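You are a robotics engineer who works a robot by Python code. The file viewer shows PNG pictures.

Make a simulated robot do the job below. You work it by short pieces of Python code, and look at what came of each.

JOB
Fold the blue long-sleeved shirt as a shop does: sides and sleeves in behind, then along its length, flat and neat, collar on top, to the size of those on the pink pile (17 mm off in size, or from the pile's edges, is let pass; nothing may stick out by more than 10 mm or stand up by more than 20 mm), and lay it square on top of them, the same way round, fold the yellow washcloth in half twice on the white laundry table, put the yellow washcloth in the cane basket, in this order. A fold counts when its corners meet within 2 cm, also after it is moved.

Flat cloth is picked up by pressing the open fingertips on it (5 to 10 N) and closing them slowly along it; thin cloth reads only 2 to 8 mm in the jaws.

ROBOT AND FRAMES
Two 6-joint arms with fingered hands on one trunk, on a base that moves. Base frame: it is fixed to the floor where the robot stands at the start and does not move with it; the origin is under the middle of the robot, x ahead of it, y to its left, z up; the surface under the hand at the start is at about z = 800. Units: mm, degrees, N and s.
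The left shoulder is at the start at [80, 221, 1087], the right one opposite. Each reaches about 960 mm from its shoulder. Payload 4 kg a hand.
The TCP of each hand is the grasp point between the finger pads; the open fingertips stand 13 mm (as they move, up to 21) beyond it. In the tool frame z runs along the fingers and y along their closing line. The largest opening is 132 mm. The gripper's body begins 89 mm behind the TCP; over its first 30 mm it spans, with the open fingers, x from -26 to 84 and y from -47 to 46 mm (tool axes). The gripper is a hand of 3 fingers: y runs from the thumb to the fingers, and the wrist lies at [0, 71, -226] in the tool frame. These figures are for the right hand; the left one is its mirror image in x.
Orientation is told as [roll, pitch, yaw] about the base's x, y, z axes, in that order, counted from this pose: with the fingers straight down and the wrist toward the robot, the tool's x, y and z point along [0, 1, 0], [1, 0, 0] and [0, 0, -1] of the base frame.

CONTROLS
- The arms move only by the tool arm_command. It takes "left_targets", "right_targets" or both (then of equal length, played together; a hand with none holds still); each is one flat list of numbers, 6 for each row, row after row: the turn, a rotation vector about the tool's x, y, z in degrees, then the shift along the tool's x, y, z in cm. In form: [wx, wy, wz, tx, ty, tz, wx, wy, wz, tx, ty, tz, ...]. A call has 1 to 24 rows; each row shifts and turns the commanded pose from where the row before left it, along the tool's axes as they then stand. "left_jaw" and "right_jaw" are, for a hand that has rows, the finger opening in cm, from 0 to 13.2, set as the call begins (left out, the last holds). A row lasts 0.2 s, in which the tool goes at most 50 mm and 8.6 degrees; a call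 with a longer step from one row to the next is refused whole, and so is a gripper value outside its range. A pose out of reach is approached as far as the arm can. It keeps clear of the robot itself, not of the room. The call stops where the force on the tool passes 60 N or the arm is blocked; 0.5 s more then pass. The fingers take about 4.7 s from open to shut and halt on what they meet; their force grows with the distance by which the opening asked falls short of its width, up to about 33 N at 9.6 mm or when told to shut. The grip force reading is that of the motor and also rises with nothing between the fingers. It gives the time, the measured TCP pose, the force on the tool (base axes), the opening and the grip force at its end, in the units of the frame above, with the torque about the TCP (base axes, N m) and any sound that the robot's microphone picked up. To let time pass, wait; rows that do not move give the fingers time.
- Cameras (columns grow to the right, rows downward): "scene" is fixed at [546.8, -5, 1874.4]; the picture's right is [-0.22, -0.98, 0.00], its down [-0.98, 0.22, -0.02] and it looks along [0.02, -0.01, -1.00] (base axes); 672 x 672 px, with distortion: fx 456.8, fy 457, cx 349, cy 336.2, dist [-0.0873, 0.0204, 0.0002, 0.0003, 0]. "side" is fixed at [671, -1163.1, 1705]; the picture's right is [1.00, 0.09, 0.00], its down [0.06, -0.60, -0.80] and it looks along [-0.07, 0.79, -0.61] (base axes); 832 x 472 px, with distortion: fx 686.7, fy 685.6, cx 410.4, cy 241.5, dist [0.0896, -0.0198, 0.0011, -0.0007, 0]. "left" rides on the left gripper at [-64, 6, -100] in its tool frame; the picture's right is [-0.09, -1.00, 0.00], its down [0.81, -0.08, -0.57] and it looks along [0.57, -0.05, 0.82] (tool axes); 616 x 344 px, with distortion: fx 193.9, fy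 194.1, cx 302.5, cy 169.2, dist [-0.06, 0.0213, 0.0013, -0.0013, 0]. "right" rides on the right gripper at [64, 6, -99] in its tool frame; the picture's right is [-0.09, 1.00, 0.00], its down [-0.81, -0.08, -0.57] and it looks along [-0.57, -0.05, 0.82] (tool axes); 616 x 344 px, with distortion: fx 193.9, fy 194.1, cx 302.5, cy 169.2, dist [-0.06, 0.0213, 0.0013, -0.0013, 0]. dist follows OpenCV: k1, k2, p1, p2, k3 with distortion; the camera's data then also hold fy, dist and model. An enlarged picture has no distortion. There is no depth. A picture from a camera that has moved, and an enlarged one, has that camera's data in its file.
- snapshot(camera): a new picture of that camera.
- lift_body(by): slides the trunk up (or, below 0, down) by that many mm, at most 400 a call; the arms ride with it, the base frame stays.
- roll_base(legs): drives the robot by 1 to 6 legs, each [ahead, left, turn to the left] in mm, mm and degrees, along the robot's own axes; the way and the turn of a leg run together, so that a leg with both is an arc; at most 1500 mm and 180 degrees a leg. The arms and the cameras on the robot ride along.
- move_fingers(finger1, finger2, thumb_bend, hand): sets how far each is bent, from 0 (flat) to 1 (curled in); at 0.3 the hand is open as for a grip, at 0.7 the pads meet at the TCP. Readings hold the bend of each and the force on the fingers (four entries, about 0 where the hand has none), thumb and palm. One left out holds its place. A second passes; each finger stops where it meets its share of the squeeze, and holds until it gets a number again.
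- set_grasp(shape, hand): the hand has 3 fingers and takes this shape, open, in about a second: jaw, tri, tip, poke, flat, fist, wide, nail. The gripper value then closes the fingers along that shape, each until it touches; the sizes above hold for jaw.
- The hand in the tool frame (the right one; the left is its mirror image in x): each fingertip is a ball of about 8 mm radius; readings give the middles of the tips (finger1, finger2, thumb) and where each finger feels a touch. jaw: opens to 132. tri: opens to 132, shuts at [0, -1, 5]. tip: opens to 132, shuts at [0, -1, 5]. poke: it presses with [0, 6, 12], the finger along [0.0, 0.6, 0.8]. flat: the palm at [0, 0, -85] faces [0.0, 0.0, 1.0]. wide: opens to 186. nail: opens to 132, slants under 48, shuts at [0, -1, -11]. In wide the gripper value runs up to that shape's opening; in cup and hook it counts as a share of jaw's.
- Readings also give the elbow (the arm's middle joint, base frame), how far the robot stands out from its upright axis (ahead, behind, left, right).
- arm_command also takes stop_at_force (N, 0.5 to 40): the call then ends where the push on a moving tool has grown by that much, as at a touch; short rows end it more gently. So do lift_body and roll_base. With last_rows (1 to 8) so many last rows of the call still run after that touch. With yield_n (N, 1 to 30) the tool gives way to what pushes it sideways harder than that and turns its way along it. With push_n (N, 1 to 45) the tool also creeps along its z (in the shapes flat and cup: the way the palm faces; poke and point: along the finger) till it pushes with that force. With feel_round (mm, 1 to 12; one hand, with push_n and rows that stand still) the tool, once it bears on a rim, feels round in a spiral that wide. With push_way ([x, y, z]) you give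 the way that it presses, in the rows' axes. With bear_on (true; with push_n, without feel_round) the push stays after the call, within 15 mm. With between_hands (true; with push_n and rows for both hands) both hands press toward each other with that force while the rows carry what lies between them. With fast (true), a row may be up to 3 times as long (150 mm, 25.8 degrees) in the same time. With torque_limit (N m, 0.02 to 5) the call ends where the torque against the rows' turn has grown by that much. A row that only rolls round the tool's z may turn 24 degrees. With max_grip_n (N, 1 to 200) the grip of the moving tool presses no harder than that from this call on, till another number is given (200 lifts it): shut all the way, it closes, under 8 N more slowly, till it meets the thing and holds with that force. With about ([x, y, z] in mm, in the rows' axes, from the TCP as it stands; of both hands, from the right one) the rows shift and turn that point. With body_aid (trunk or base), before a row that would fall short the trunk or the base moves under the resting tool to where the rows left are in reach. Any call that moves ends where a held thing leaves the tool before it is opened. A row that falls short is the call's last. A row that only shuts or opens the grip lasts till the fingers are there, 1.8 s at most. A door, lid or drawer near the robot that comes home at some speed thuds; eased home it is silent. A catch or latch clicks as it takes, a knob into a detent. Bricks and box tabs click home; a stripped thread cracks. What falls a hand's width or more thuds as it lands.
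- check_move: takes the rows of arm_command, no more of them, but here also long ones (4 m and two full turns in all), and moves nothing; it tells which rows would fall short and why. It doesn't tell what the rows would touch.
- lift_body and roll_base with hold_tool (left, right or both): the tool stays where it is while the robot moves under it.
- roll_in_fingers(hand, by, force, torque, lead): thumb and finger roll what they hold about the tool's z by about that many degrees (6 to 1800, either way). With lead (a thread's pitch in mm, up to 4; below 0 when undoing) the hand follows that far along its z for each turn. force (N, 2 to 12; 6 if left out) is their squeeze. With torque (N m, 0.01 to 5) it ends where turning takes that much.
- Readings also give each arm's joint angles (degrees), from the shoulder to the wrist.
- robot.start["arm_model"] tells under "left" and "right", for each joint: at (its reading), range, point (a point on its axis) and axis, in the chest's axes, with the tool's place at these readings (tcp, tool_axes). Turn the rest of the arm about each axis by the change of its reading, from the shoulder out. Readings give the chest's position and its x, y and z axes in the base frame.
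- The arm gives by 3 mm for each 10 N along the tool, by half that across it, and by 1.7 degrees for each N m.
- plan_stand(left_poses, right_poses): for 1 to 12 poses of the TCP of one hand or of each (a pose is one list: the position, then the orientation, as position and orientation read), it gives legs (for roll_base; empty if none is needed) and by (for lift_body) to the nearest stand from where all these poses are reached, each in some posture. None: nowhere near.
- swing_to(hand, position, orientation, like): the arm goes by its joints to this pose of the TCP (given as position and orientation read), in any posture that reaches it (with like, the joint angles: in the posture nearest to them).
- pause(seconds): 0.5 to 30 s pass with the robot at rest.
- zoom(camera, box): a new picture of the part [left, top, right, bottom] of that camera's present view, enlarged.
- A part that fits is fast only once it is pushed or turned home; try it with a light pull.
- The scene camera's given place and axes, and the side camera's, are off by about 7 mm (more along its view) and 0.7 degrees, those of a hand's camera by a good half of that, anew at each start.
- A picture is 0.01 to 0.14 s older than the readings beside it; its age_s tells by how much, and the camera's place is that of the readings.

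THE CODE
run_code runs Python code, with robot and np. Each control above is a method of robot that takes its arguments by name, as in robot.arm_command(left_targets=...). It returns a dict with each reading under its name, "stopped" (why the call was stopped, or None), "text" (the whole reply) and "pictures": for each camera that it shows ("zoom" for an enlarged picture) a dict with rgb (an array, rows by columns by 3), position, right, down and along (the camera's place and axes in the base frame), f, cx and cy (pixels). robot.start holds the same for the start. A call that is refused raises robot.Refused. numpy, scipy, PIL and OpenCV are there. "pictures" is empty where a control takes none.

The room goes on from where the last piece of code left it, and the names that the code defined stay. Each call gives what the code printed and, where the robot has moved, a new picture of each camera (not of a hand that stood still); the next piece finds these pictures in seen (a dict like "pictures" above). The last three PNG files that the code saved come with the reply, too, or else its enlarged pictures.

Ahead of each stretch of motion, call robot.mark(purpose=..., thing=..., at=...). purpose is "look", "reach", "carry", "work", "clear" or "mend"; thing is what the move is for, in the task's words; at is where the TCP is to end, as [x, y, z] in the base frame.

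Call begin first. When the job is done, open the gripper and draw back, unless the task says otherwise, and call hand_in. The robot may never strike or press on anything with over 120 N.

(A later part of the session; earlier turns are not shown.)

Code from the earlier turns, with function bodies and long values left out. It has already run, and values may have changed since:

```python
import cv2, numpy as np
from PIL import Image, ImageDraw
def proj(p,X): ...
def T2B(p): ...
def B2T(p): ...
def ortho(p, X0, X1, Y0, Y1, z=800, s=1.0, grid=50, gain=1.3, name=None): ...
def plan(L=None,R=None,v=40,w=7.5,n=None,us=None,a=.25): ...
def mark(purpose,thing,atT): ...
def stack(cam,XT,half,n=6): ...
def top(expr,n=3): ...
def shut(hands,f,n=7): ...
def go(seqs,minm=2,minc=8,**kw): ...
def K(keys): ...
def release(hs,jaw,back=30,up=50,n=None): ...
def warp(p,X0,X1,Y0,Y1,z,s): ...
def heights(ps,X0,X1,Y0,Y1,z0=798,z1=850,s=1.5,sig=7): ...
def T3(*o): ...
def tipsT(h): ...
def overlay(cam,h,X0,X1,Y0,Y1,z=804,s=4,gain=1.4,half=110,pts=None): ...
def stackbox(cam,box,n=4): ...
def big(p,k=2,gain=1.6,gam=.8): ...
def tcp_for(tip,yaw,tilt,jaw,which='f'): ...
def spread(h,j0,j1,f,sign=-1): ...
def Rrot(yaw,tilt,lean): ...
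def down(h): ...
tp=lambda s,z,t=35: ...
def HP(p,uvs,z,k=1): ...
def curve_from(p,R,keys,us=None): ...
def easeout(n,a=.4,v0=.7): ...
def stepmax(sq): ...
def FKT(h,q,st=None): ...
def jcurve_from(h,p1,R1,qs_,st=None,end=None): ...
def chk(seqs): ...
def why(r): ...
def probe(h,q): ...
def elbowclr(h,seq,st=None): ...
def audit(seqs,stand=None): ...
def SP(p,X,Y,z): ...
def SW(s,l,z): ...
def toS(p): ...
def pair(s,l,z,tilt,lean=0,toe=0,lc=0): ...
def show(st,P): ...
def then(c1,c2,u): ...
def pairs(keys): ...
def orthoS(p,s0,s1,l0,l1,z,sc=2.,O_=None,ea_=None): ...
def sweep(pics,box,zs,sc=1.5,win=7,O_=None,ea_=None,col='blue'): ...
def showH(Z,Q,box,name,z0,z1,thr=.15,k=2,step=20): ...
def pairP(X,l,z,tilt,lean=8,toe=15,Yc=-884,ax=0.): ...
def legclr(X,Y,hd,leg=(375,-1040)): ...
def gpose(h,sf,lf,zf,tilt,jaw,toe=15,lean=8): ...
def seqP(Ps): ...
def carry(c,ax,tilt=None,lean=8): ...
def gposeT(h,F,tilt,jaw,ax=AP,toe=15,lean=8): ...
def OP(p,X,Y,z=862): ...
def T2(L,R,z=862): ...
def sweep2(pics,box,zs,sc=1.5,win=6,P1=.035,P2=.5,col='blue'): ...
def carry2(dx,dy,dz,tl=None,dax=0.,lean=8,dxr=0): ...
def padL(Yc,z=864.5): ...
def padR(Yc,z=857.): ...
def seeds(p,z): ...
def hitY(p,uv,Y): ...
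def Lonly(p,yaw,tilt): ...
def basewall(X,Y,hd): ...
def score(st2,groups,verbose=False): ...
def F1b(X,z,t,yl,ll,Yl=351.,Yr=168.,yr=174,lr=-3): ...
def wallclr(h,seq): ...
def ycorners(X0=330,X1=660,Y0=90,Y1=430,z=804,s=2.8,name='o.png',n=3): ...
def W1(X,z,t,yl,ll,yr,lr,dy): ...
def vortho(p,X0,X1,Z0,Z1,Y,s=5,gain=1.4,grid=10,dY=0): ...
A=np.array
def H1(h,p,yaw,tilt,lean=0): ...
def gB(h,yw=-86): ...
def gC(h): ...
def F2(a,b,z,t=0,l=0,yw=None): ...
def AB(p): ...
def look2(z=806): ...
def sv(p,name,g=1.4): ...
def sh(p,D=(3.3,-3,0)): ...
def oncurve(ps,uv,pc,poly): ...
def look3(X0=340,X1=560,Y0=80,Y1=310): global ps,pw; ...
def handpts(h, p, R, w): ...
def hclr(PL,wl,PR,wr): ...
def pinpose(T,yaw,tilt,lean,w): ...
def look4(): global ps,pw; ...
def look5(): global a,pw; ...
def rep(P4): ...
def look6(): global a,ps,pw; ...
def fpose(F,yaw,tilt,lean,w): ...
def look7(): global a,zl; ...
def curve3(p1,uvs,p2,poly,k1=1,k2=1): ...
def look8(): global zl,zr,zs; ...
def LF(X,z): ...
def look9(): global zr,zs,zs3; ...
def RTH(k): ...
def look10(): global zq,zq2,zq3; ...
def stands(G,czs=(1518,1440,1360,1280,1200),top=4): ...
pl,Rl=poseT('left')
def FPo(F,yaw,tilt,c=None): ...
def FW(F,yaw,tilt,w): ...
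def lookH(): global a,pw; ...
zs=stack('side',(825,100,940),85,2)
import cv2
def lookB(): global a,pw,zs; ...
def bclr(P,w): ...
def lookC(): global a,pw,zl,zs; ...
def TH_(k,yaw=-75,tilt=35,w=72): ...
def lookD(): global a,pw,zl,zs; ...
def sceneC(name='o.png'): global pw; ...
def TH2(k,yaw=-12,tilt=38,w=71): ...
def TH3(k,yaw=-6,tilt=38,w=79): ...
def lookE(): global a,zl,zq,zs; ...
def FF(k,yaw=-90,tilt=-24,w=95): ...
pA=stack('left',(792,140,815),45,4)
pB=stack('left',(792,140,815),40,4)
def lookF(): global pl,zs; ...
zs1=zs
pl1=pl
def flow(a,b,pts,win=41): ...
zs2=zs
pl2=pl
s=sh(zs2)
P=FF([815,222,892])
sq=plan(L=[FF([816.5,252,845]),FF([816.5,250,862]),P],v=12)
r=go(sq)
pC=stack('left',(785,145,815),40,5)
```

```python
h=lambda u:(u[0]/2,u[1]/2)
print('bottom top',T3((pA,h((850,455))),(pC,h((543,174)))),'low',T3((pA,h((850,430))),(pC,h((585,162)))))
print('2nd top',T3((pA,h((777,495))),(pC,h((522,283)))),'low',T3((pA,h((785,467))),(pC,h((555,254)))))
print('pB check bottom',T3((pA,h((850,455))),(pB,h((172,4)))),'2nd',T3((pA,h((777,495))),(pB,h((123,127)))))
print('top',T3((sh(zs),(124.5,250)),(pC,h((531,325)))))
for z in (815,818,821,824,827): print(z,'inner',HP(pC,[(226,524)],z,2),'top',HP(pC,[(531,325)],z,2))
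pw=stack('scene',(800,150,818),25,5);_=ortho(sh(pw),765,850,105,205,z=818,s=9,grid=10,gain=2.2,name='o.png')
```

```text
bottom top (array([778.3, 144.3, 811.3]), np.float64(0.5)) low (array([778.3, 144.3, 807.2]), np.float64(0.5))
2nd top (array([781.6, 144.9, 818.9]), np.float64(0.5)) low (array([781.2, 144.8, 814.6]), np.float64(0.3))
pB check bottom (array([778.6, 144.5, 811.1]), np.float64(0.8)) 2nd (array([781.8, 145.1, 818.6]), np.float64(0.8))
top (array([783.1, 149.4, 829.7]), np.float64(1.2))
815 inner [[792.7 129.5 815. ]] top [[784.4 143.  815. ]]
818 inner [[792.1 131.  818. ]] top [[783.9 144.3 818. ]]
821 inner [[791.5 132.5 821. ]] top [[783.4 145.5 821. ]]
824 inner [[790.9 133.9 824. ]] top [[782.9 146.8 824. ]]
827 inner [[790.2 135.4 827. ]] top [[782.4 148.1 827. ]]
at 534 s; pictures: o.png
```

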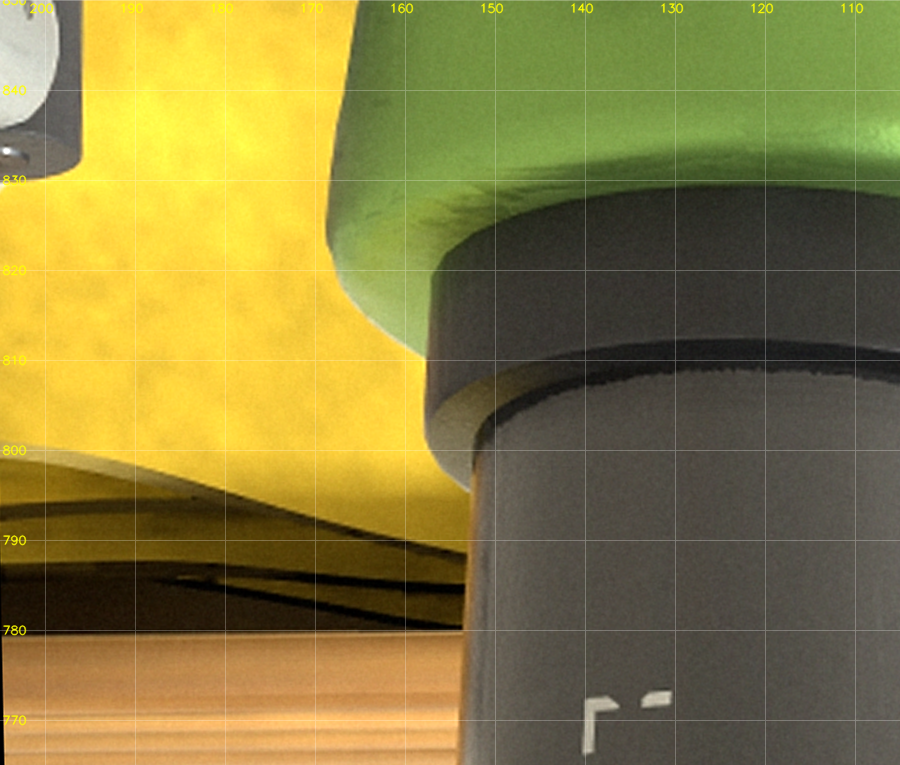

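```python
P=FF([822,160,897],yaw=-80,tilt=-16);mark('clear','yellow washcloth',P[0])
sq=plan(L=[P],v=20)
print([bclr(Q,95)[0] for Q in sq['left']]);audit(sq)
cam=P[0]+P[1]@A([-64,6,-100.]);print(cam, B2T(A(pC['position'])))
```

```text
[39.3, 42.1, 45.1, 46.6]
rows 4 left m13(wrist@3) clr 334
   elbow-column {'left': 281}
[ 755.7  167.2 1011.6] [ 753.   225.  1007.2]
at 534 s; pictures: none, as the robot has not moved
```

```python
r=go(sq);why(r)
pD=stack('left',(785,143,818),36,6);Image.fromarray(np.clip(pD['rgb']*2.2,0,255).astype(np.uint8)).resize((1232,692),Image.LANCZOS).save('q.png')
pD2=stack('left',(840,170,820),120,3);Image.fromarray(np.clip(pD2['rgb']*1.6,0,255).astype(np.uint8)).resize((1232,692),Image.LANCZOS).save('l.png')
```

```text
rows 4 left m13(wrist@3) clr 334
   elbow-column {'left': 281}
left t 535.5 [813.6 211.4 916.8] rpy [ -0.2  16.1 -79.9] F [1.6 0.7 1.1] w 94.7 g 0.0 q [  -6.   15.   73.  -54. -103.  -79.]
right t 535.5 [ 799.4 -375.5  939.4] rpy [-37.5 -12.1 109.5] F [-1.1 -1.1 -0.6] w 90.9 g 0.0 q [  15.  -10.  105.  -10.  -52. -105.]
!! stops so far: 1
at 536 s; pictures: scene, left, side, q.png, l.png
```

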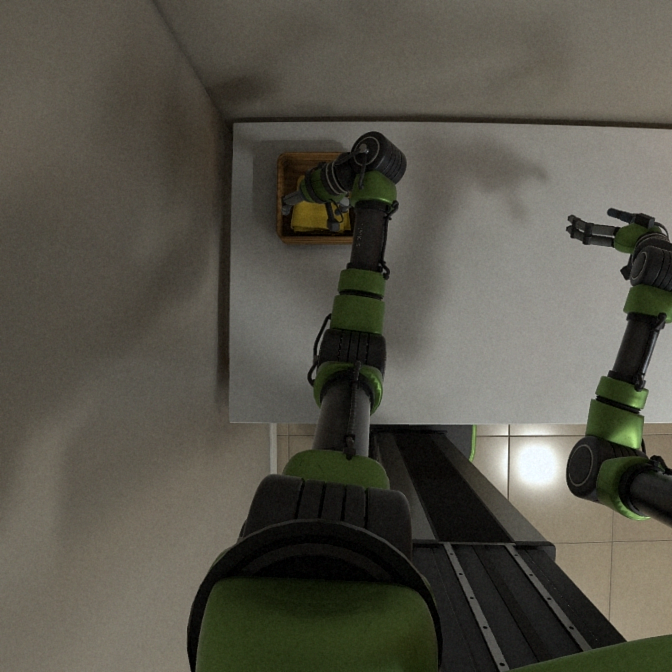

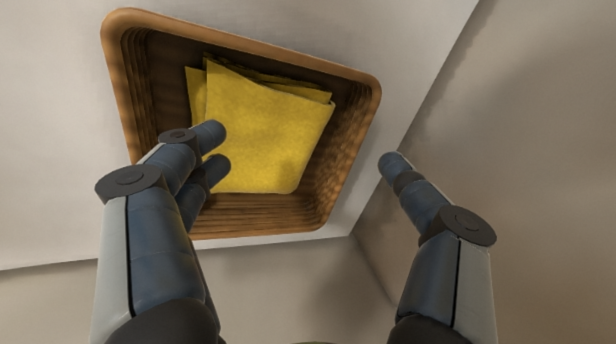

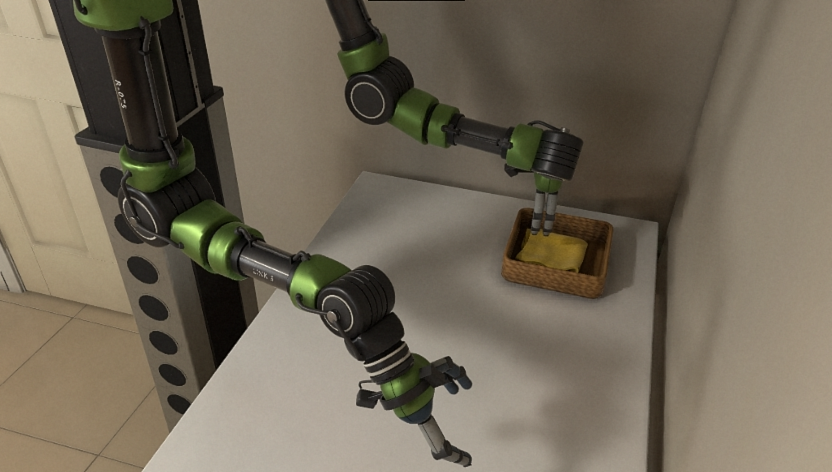

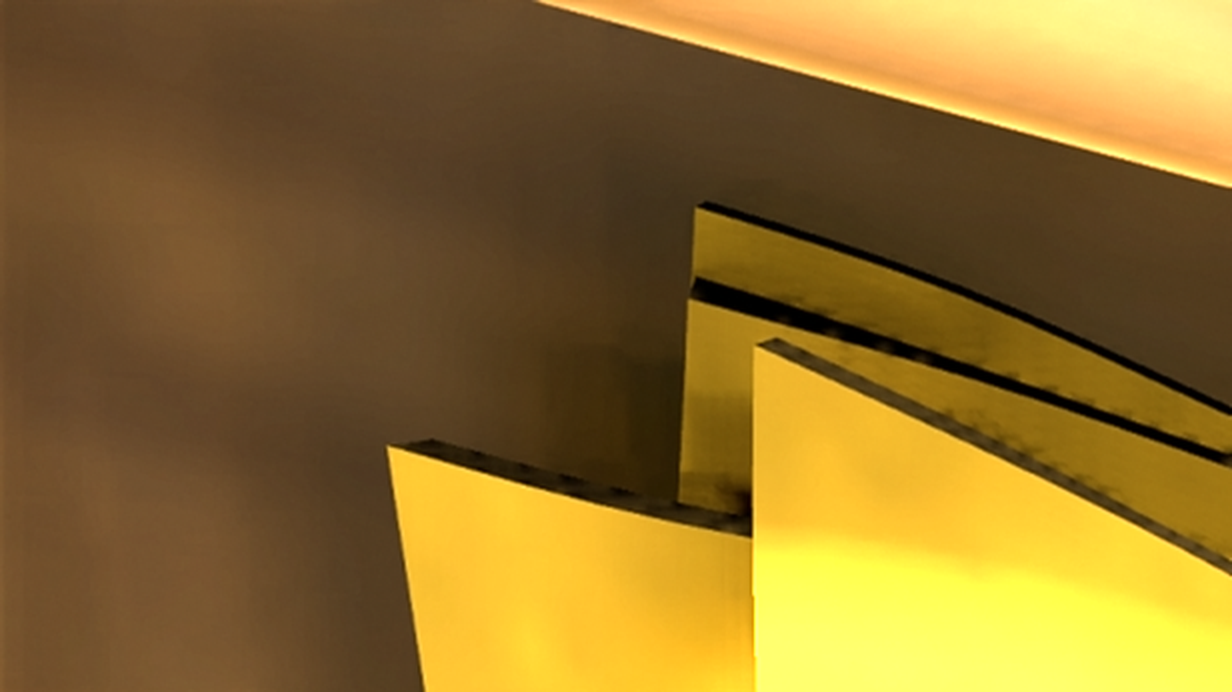

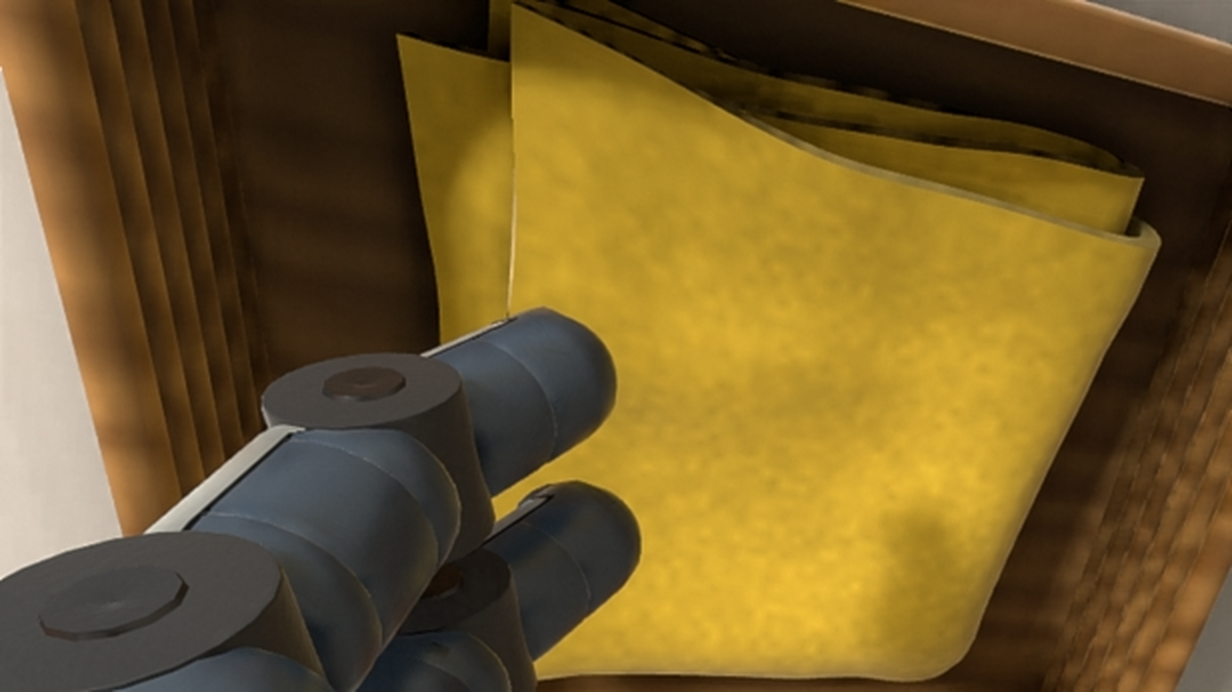

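```python
obs={'bottom':(((543,174),(695,208)),((585,162),(706,202))),'2nd':(((522,283),(688,298)),((555,254),(696,277))),'inner':(((226,524),(386,446)),((318,504),(432,439))),'top':(((531,325),(755,345)),((597,310),(776,338)))}
C4={}
for k,(u,l) in obs.items():
    a_=T3((pC,h(u[0])),(pD,h(u[1])));b_=T3((pC,h(l[0])),(pD,h(l[1])));C4[k]=(a_[0]+b_[0])/2;print(k,a_,b_,C4[k])
import itertools
def pairs(C):
    for i,j in itertools.combinations(C,2):
        d=C[i]-C[j];print(i,j,d.round(1),'plan %.1f 3D %.1f'%(np.linalg.norm(d[:2]),np.linalg.norm(d)))
pairs(C4)
```

```text
bottom (array([778.5, 145.4, 813.5]), np.float64(0.0)) (array([778.5, 145.5, 809.7]), np.float64(0.1)) [778.5 145.4 811.6]
2nd (array([781.8, 146. , 821. ]), np.float64(0.0)) (array([781.2, 145.9, 817. ]), np.float64(0.0)) [781.5 145.9 819. ]
inner (array([791.3, 133. , 822.1]), np.float64(0.0)) (array([791.2, 134.2, 818.1]), np.float64(0.0)) [791.2 133.6 820.1]
top (array([781.7, 150. , 831.4]), np.float64(0.0)) (array([781.8, 150.4, 827.1]), np.float64(0.0)) [781.8 150.2 829.2]
bottom 2nd [-3.  -0.5 -7.4] plan 3.0 3D 8.0
bottom inner [-12.8  11.8  -8.5] plan 17.4 3D 19.4
bottom top [ -3.2  -4.8 -17.6] plan 5.8 3D 18.6
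2nd inner [-9.8 12.3 -1.1] plan 15.7 3D 15.8
2nd top [ -0.2  -4.2 -10.2] plan 4.3 3D 11.1
inner top [  9.5 -16.6  -9.1] plan 19.1 3D 21.2
at 536 s; pictures: none, as the robot has not moved
```

```python
def patch(p,X,Y,z,n=25,st_=0.7):
    g=(np.arange(n)-n//2)*st_;XX,YY=np.meshgrid(X+g,Y+g,indexing='ij')
    uv=proj(p,T2B(np.c_[XX.ravel(),YY.ravel(),np.full(XX.size,z)])).reshape(n,n,2).astype(np.float32)
    im=cv2.remap(np.ascontiguousarray(p['rgb'][...,:2].mean(2).astype(np.float32)),uv[...,0],uv[...,1],cv2.INTER_LINEAR)
    im=im/(cv2.GaussianBlur(im,(0,0),4)+1e-3)-1
    return im
def hz(p,q,X,Y):
    zs_=np.arange(815,845,.5);s=[]
    for z in zs_:
        a=patch(p,X,Y,z);b=patch(q,X,Y,z);a-=a.mean();b-=b.mean();s.append((a*b).sum()/np.sqrt((a*a).sum()*(b*b).sum()+1e-12))
    i=int(np.argmax(s));return zs_[i],round(s[i],2)
for X in (800,808,816,824,832,845,860):
    print(X,[hz(pl,pD2,X,Y) for Y in (162,170,180,195,210,230,250)])
_=ortho(pD2,770,930,110,285,z=828,s=4.5,grid=10,gain=1.7,name='o.png')
```

```text
800 [(np.float64(815.0), np.float32(0.87)), (np.float64(830.0), np.float32(0.97)), (np.float64(830.5), np.float32(0.96)), (np.float64(830.0), np.float32(0.96)), (np.float64(828.0), np.float32(0.96)), (np.float64(830.5), np.float32(0.96)), (np.float64(833.0), np.float32(0.89))]
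808 [(np.float64(826.0), np.float32(0.45)), (np.float64(829.5), np.float32(0.93)), (np.float64(828.5), np.float32(0.96)), (np.float64(829.0), np.float32(0.93)), (np.float64(829.0), np.float32(0.93)), (np.float64(830.0), np.float32(0.91)), (np.float64(834.0), np.float32(0.94))]
816 [(np.float64(831.5), np.float32(0.9)), (np.float64(829.5), np.float32(0.93)), (np.float64(828.5), np.float32(0.96)), (np.float64(828.0), np.float32(0.93)), (np.float64(815.0), np.float32(-0.01)), (np.float64(817.5), np.float32(0.03)), (np.float64(832.5), np.float32(0.94))]
824 [(np.float64(826.5), np.float32(0.2)), (np.float64(826.5), np.float32(0.69)), (np.float64(831.0), np.float32(0.12)), (np.float64(826.5), np.float32(0.2)), (np.float64(815.0), np.float32(0.02)), (np.float64(815.0), np.float32(0.21)), (np.float64(832.5), np.float32(0.96))]
832 [(np.float64(819.0), np.float32(0.17)), (np.float64(829.0), np.float32(0.08)), (np.float64(843.0), np.float32(0.1)), (np.float64(840.0), np.float32(0.1)), (np.float64(815.0), np.float32(-0.01)), (np.float64(831.0), np.float32(0.08)), (np.float64(832.5), np.float32(0.97))]
845 [(np.float64(841.5), np.float32(0.09)), (np.float64(839.0), np.float32(0.01)), (np.float64(819.0), np.float32(0.04)), (np.float64(819.5), np.float32(0.19)), (np.float64(824.0), np.float32(0.15)), (np.float64(827.5), np.float32(0.18)), (np.float64(832.0), np.float32(0.96))]
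860 [(np.float64(820.5), np.float32(0.05)), (np.float64(820.5), np.float32(0.03)), (np.float64(825.5), np.float32(0.07)), (np.float64(830.5), np.float32(0.11)), (np.float64(835.0), np.float32(0.03)), (np.float64(837.5), np.float32(0.14)), (np.float64(818.5), np.float32(0.13))]
at 536 s; pictures: o.png
```

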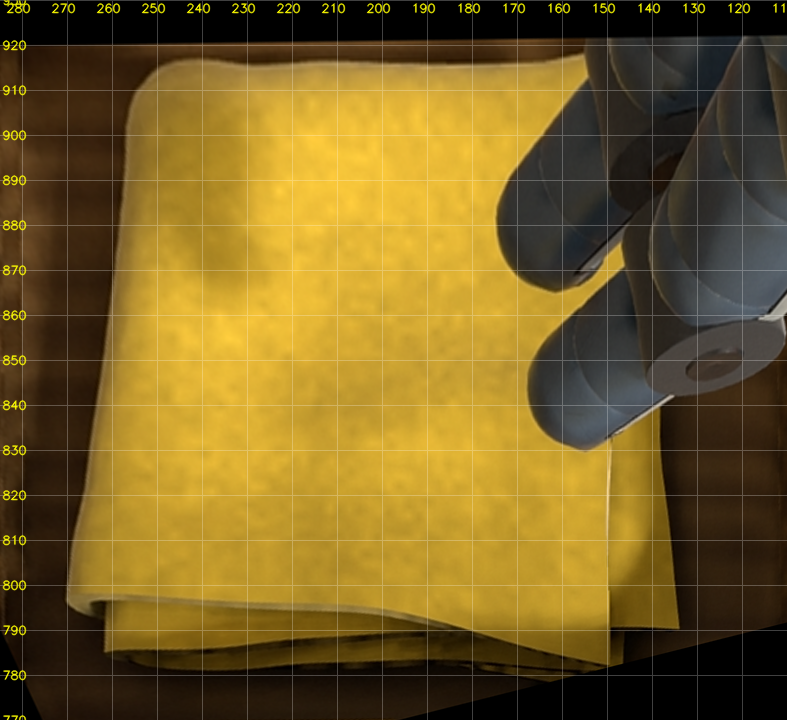

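```python
P=FF([809,167,836]);mark('reach','yellow washcloth',P[0])
sq=plan(L=[FF([810,167,860]),P],v=12)
print([bclr(Q,95)[0] for Q in sq['left']],bclr(FF([811,158,835]),95))
zs3=stack('side',(850,185,828),50,5)
r=go(sq,stop_at_force=4);why(r);print(tipsT('left').round(1))
def lookG():
    global pl,zs
    zs=stack('side',(850,185,828),50,5);sv(zs,'zs.png',1.7)
    pl=stack('left',(792,150,822),60,4);Image.fromarray(np.clip(pl['rgb']*2.2,0,255).astype(np.uint8)).resize((1232,692),Image.LANCZOS).save('q.png')
    ortho(pl,765,850,110,215,z=824,s=8,grid=10,gain=2.2,name='o.png')
lookG()
```

```text
[45.4, 40.3, 33.1, 26.5, 22.2, 20.6, 19.2, 18.7] (17.1, 2, 6)
rows 8 left m13(wrist@0) clr 331
   elbow-column {'left': 280}
left t 538.4 [808.9 215.2 863.3] rpy [  0.2  24.  -90. ] F [1.6 0.6 2.1] w 94.7 g 0.1 q [ -9.  14.  62. -62. -92. -72.]
right t 538.4 [ 799.4 -375.5  939.4] rpy [-37.5 -12.1 109.5] F [-0.8 -0.9 -0.6] w 90.9 g 0.1 q [  15.  -10.  105.  -10.  -52. -105.]
!! stops so far: 1
[[796.6 165.5 835.8]
 [820.9 166.9 836.3]
 [808.9 268.1 882.9]]
at 538 s; pictures: scene, left, side, zs.png, q.png, o.png
```

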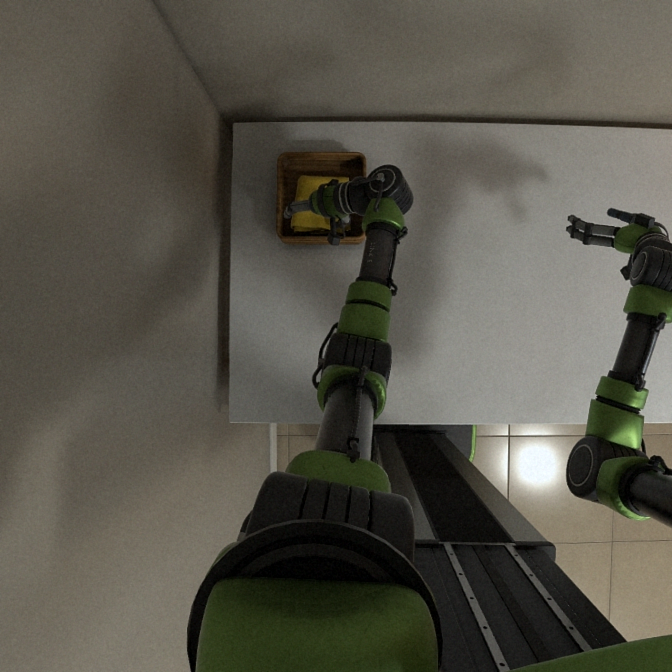

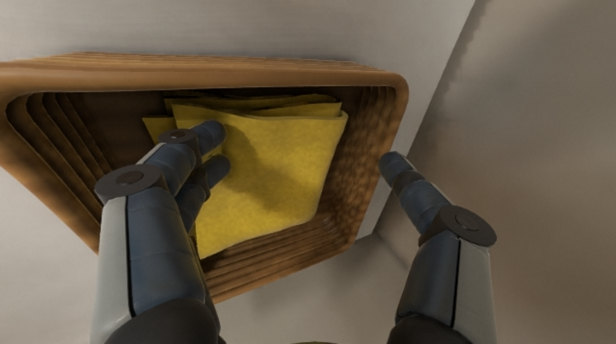

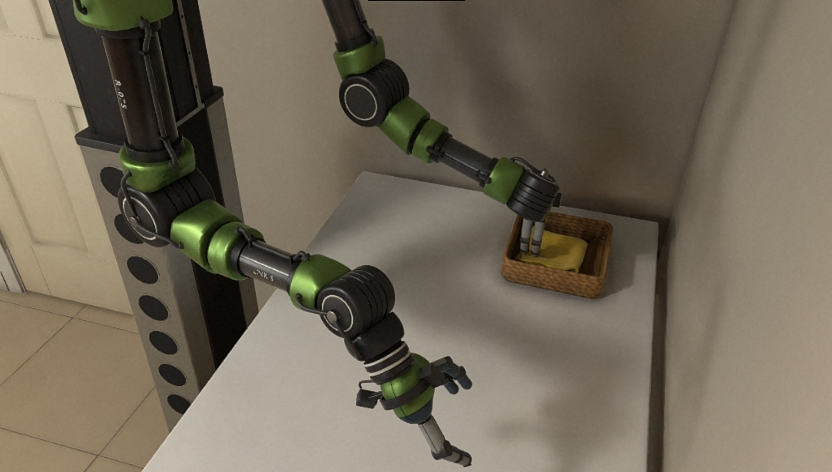

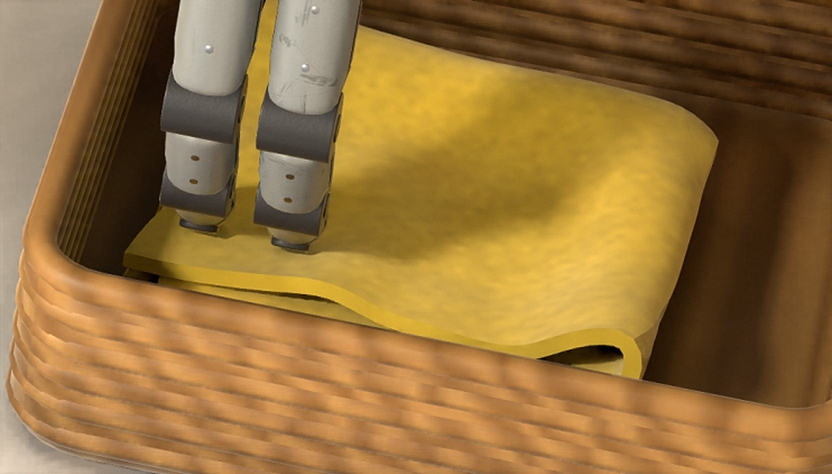

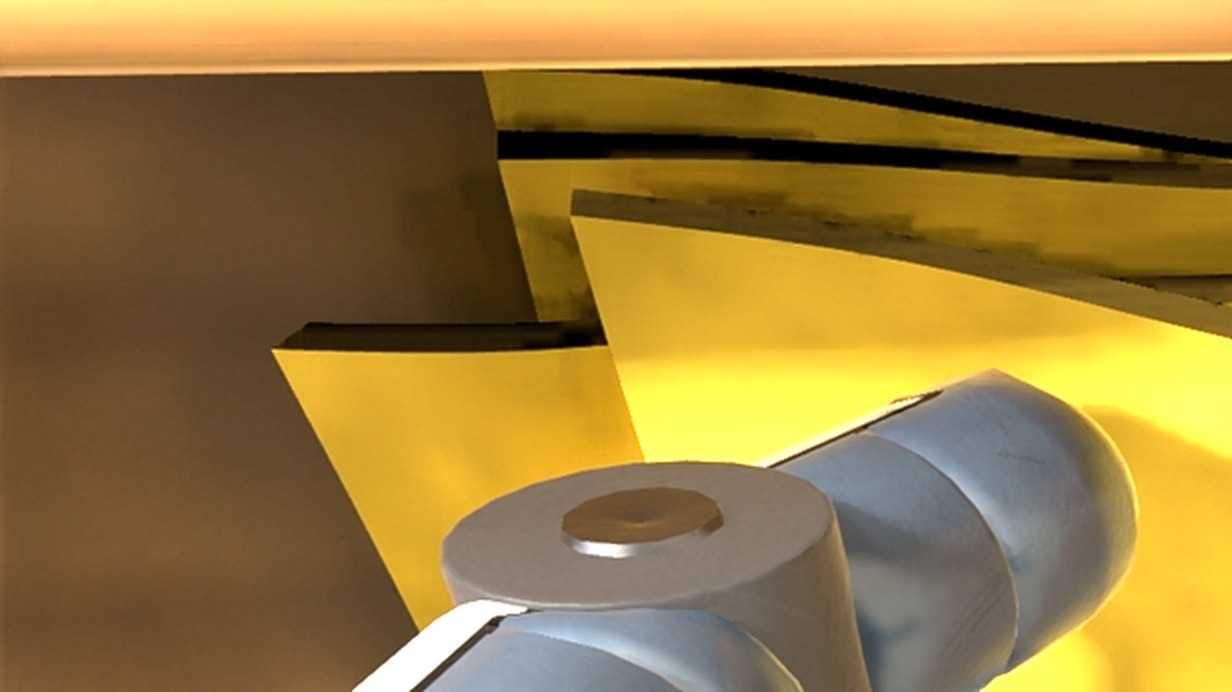

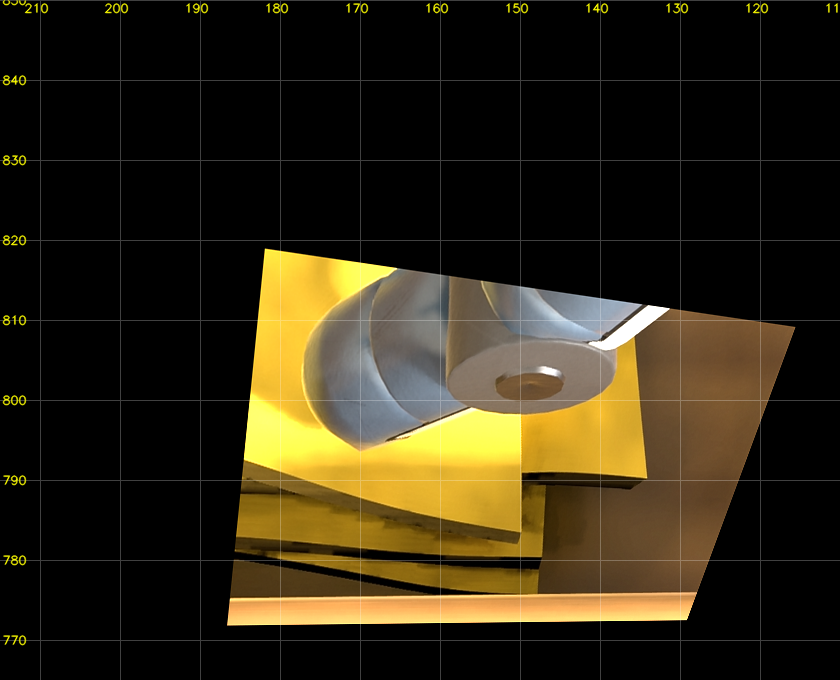

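```python
pE=pl
def cor(p,top,inner,sec):
    print('top',HP(p,[top],828,2),'inner',HP(p,[inner],821,2),'2nd',HP(p,[sec],820,2))
cor(pE,(571,214),(272,349),(498,159))
P=FF([810.5,161,835.3]);mark('work','yellow washcloth',P[0])
sq=plan(L=[P],v=2.5)
r=go(sq,stop_at_force=4);why(r);print(tipsT('left').round(1))
lookG()
```

```text
top [[782.2 150.6 828. ]] inner [[791.3 133.3 821. ]] 2nd [[781.4 146.6 820. ]]
rows 4 left m22(wrist@3) clr 330
   elbow-column {'left': 287}
left t 539.8 [811.3 210.  862.8] rpy [  0.2  24.  -90. ] F [1.3 1.2 2.5] w 94.7 g 0.0 q [-10.  15.  60. -62. -93. -72.]
right t 539.8 [ 799.4 -375.5  939.4] rpy [-37.5 -12.1 109.5] F [-1.3 -1.1 -0.7] w 90.9 g 0.0 q [  15.  -10.  105.  -10.  -52. -105.]
!! stops so far: 1
[[799.  160.3 835.3]
 [823.3 161.7 835.8]
 [811.3 262.9 882.4]]
at 540 s; pictures: scene, left, side, zs.png, q.png, o.png
```

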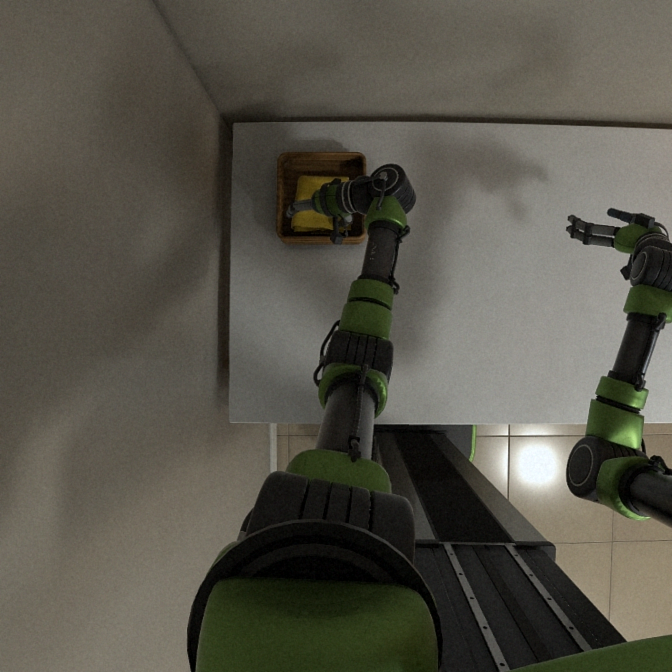

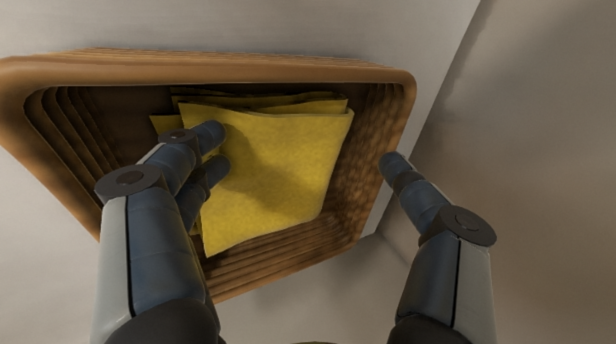

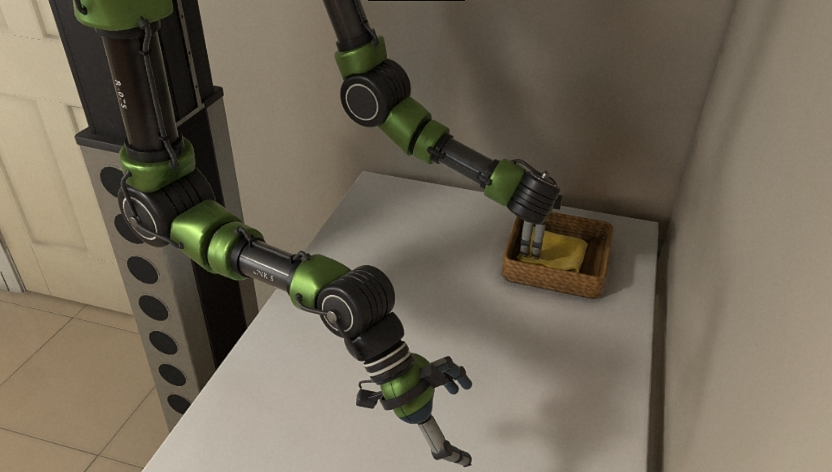

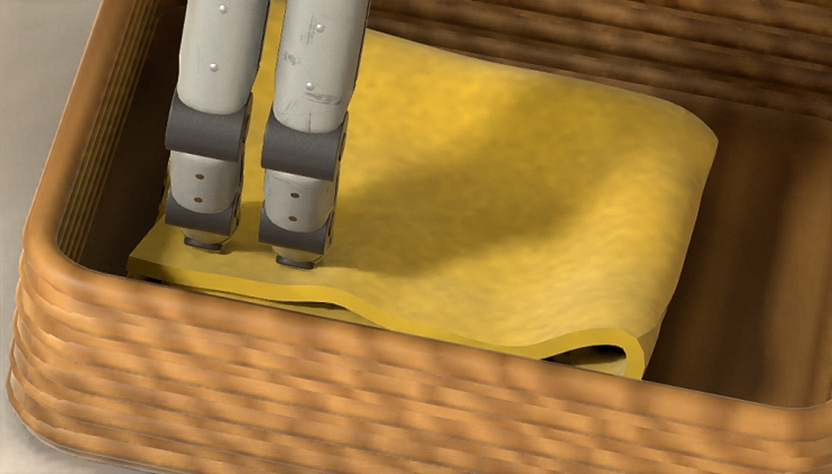

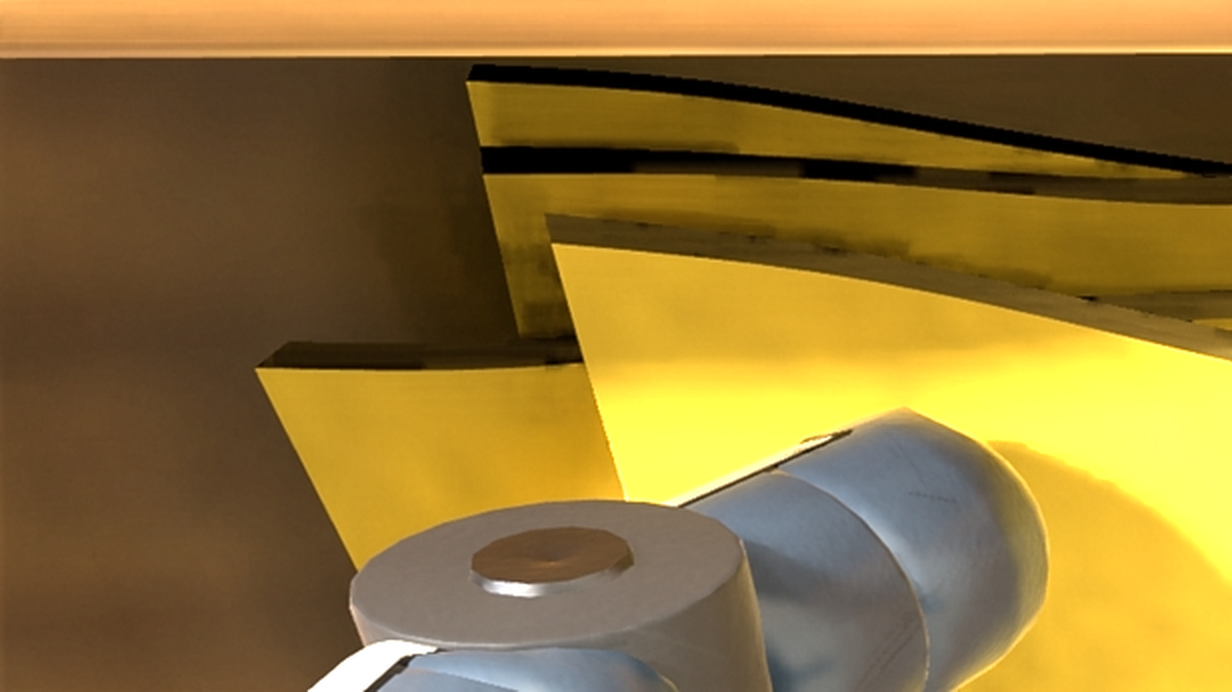

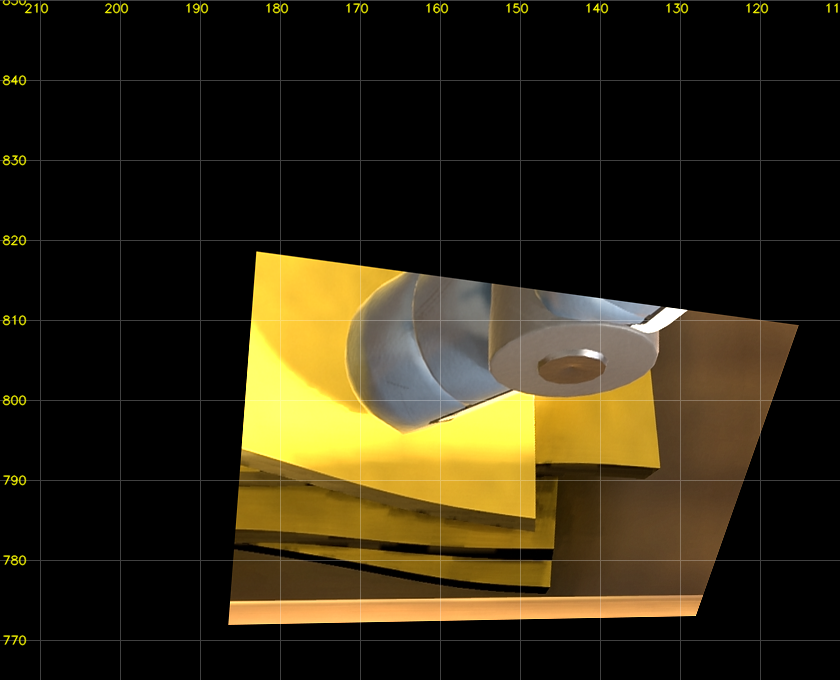

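```python
pF=pl
cor(pF,(552,242),(255,367),(483,174));print('bottom',HP(pF,[(467,81)],812.5,2))
P=FF([826,160,858]);mark('reach','yellow washcloth',FF([881,160,843])[0])
sq=plan(L=[FF([811.5,161.5,846]),P],v=10)
r=go(sq);why(r)
lookG()
pW=stack('left',(880,160,830),70,4);Image.fromarray(np.clip(pW['rgb']*1.7,0,255).astype(np.uint8)).resize((1232,692),Image.LANCZOS).save('l.png')
```

```text
top [[784.  148.7 828. ]] inner [[792.5 131.8 821. ]] 2nd [[782.5 145.2 820. ]]
bottom [[779.2 144.6 812.5]]
rows 5 left m21(wrist@3) clr 330
   elbow-column {'left': 286}
left t 541.1 [825.9 208.9 884.9] rpy [  0.2  24.  -89.5] F [1.  0.9 1.6] w 94.7 g 0.1 q [ -9.  16.  62. -62. -94. -75.]
right t 541.1 [ 799.5 -375.7  939.4] rpy [-37.5 -12.1 109.5] F [-1.1 -1.3 -0.5] w 90.9 g 0.0 q [  15.  -10.  105.  -10.  -52. -105.]
!! stops so far: 1
at 541 s; pictures: scene, left, side, q.png, o.png, l.png
```

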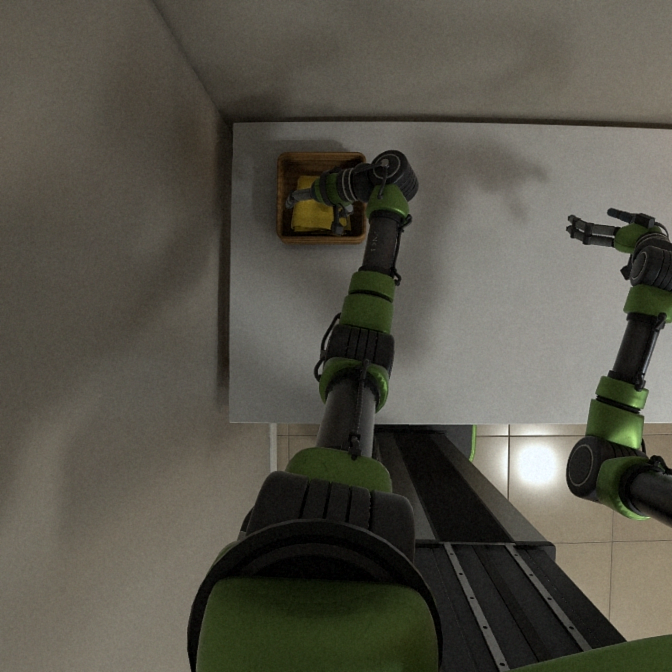

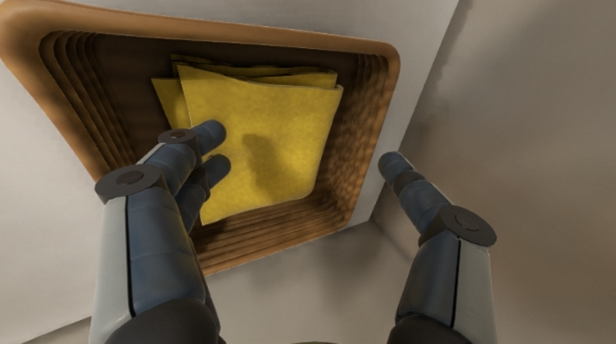

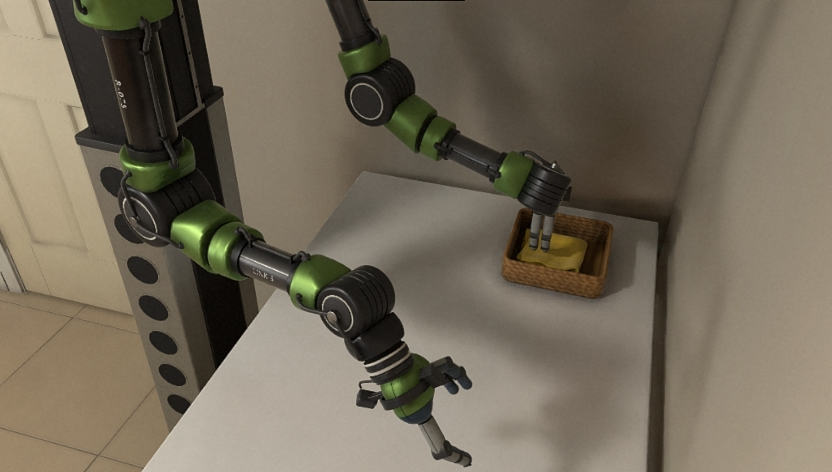

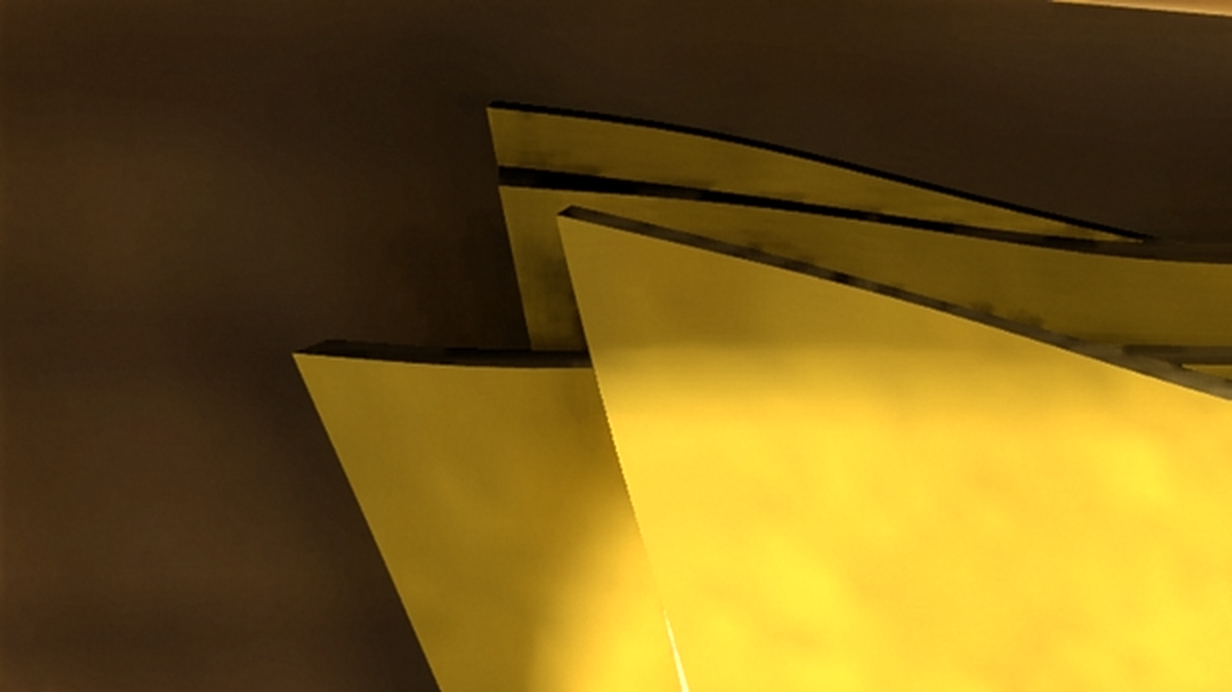

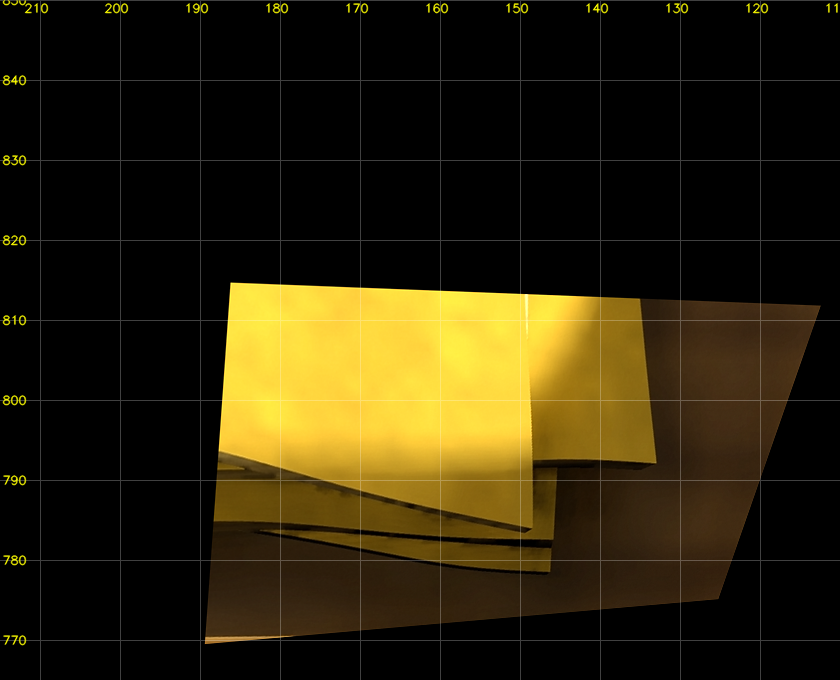

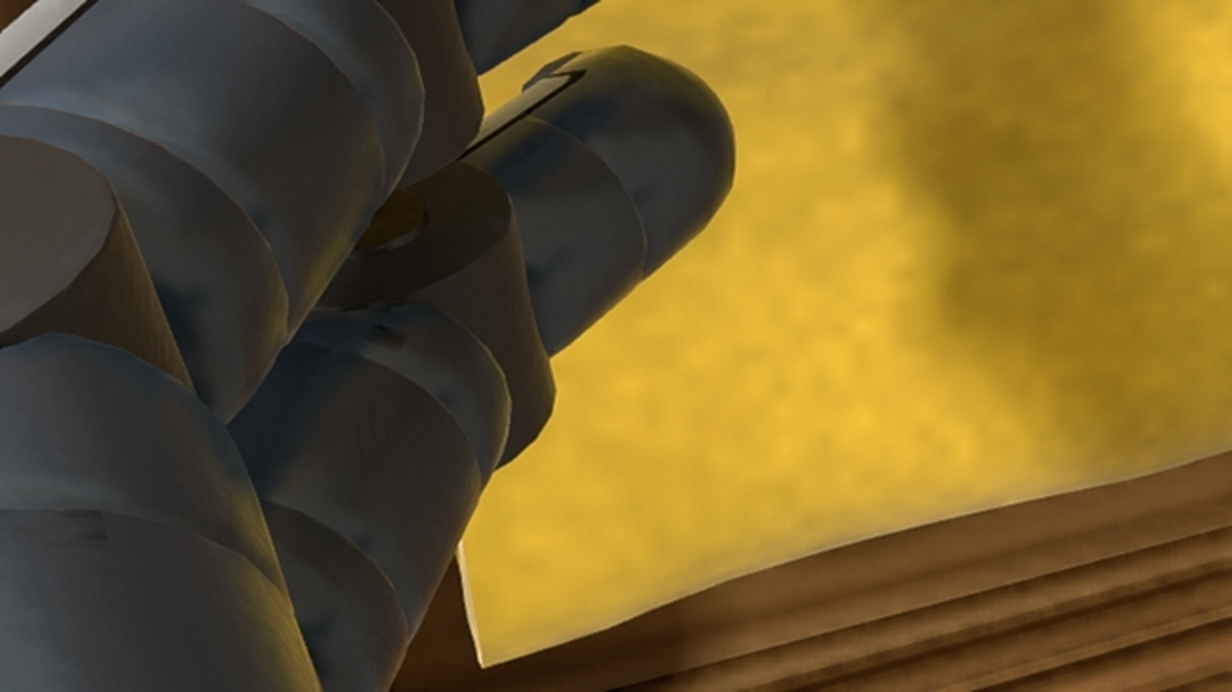

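```python
pG=pl;zs4=zs;sv(zs4,'zs0.png',1.7)
print('top',HP(pG,[(557,213)],830,2),'inner',HP(pG,[(292,353)],821,2),'2nd',HP(pG,[(499,184)],820,2),'bottom',HP(pG,[(486,108)],812.5,2))
for uv in ((620,331),(630,335),(638,345)): print(uv,T3((sh(zs4),uv),(pW,h((481,666)))))
for z in (836,840,844): print(z,HP(pW,[(481,666),(730,580),(930,525)],z,2).tolist())
print(bclr(FF([881,159,843]),95),bclr(FF([889,159,840]),95))
```

```text
top [[783.1 149.2 830. ]] inner [[792.7 132.3 821. ]] 2nd [[783.  145.4 820. ]] bottom [[779.7 144.9 812.5]]
(620, 331) (array([906.1, 141.2, 843.6]), np.float64(0.2))
(630, 335) (array([908.2, 141.2, 842.4]), np.float64(0.4))
(638, 345) (array([910.5, 140.8, 840.3]), np.float64(0.4))
836 [[914.7, 139.9, 836.0], [910.7, 165.4, 836.0], [909.4, 187.5, 836.0]]
840 [[910.3, 140.6, 840.0], [906.3, 165.4, 840.0], [905.1, 186.8, 840.0]]
844 [[905.9, 141.3, 844.0], [902.0, 165.3, 844.0], [900.9, 186.1, 844.0]]
(20.7, 2, 6) (19.5, 2, 6)
at 541 s; pictures: zs0.png
```

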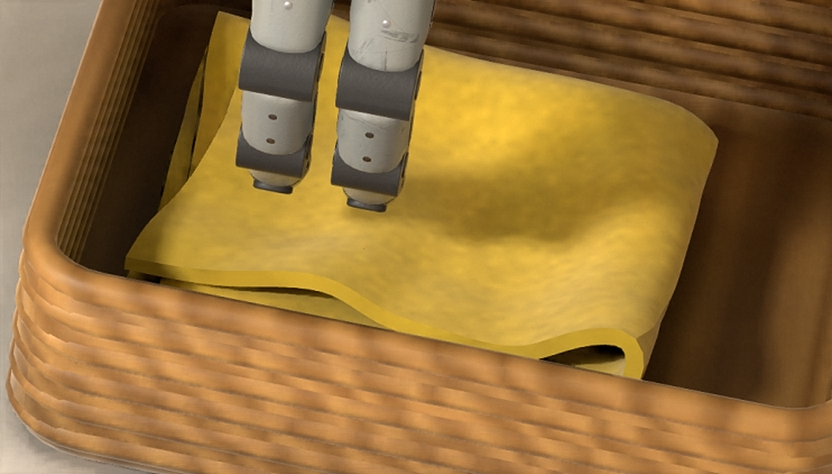

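```python
P=FF([884,154,841]);mark('work','yellow washcloth',FF([889,154,840])[0])
sq=plan(L=[FF([870,156,861]),FF([883,154,853]),P],v=14)
print([bclr(Q,95)[0] for Q in sq['left']])
r=go(sq,stop_at_force=4);why(r);print(tipsT('left').round(1))
def crop(p,name,box=(100,215,400,345),g=2.2,k=4):
    im=np.clip(p['rgb'][box[1]:box[3],box[0]:box[2]]*g,0,255).astype(np.uint8);im=cv2.resize(im,None,fx=k,fy=k,interpolation=cv2.INTER_CUBIC)
    if name: Image.fromarray(im).save(name)
    return im
zs5=stack('side',(850,185,828),50,6);sv(zs5,'zs.png',1.7)
Image.fromarray(np.vstack([crop(zs4,None),crop(zs5,None)])).save('c.png')
```

```text
[30.5, 31.0, 30.7, 30.0, 28.5, 22.5, 17.1, 15.4]
rows 8 left m6(reach@7) clr 331
   elbow-column {'left': 301}
left t 544.7 [883.8 202.3 867.3] rpy [ -0.1  23.6 -90.1] F [1.1 0.9 2.1] w 94.7 g 0.1 q [ -9.  31.  35. -62. -88. -65.]
right t 544.7 [ 799.2 -375.6  939.5] rpy [-37.5 -12.1 109.5] F [-1.4 -1.2 -0.8] w 90.9 g 0.1 q [  15.  -10.  105.  -10.  -52. -105.]
!! stops so far: 1
[[871.4 152.4 840.2]
 [895.7 153.8 840.5]
 [883.9 255.3 886.5]]
at 545 s; pictures: scene, left, side, zs.png, c.png
```

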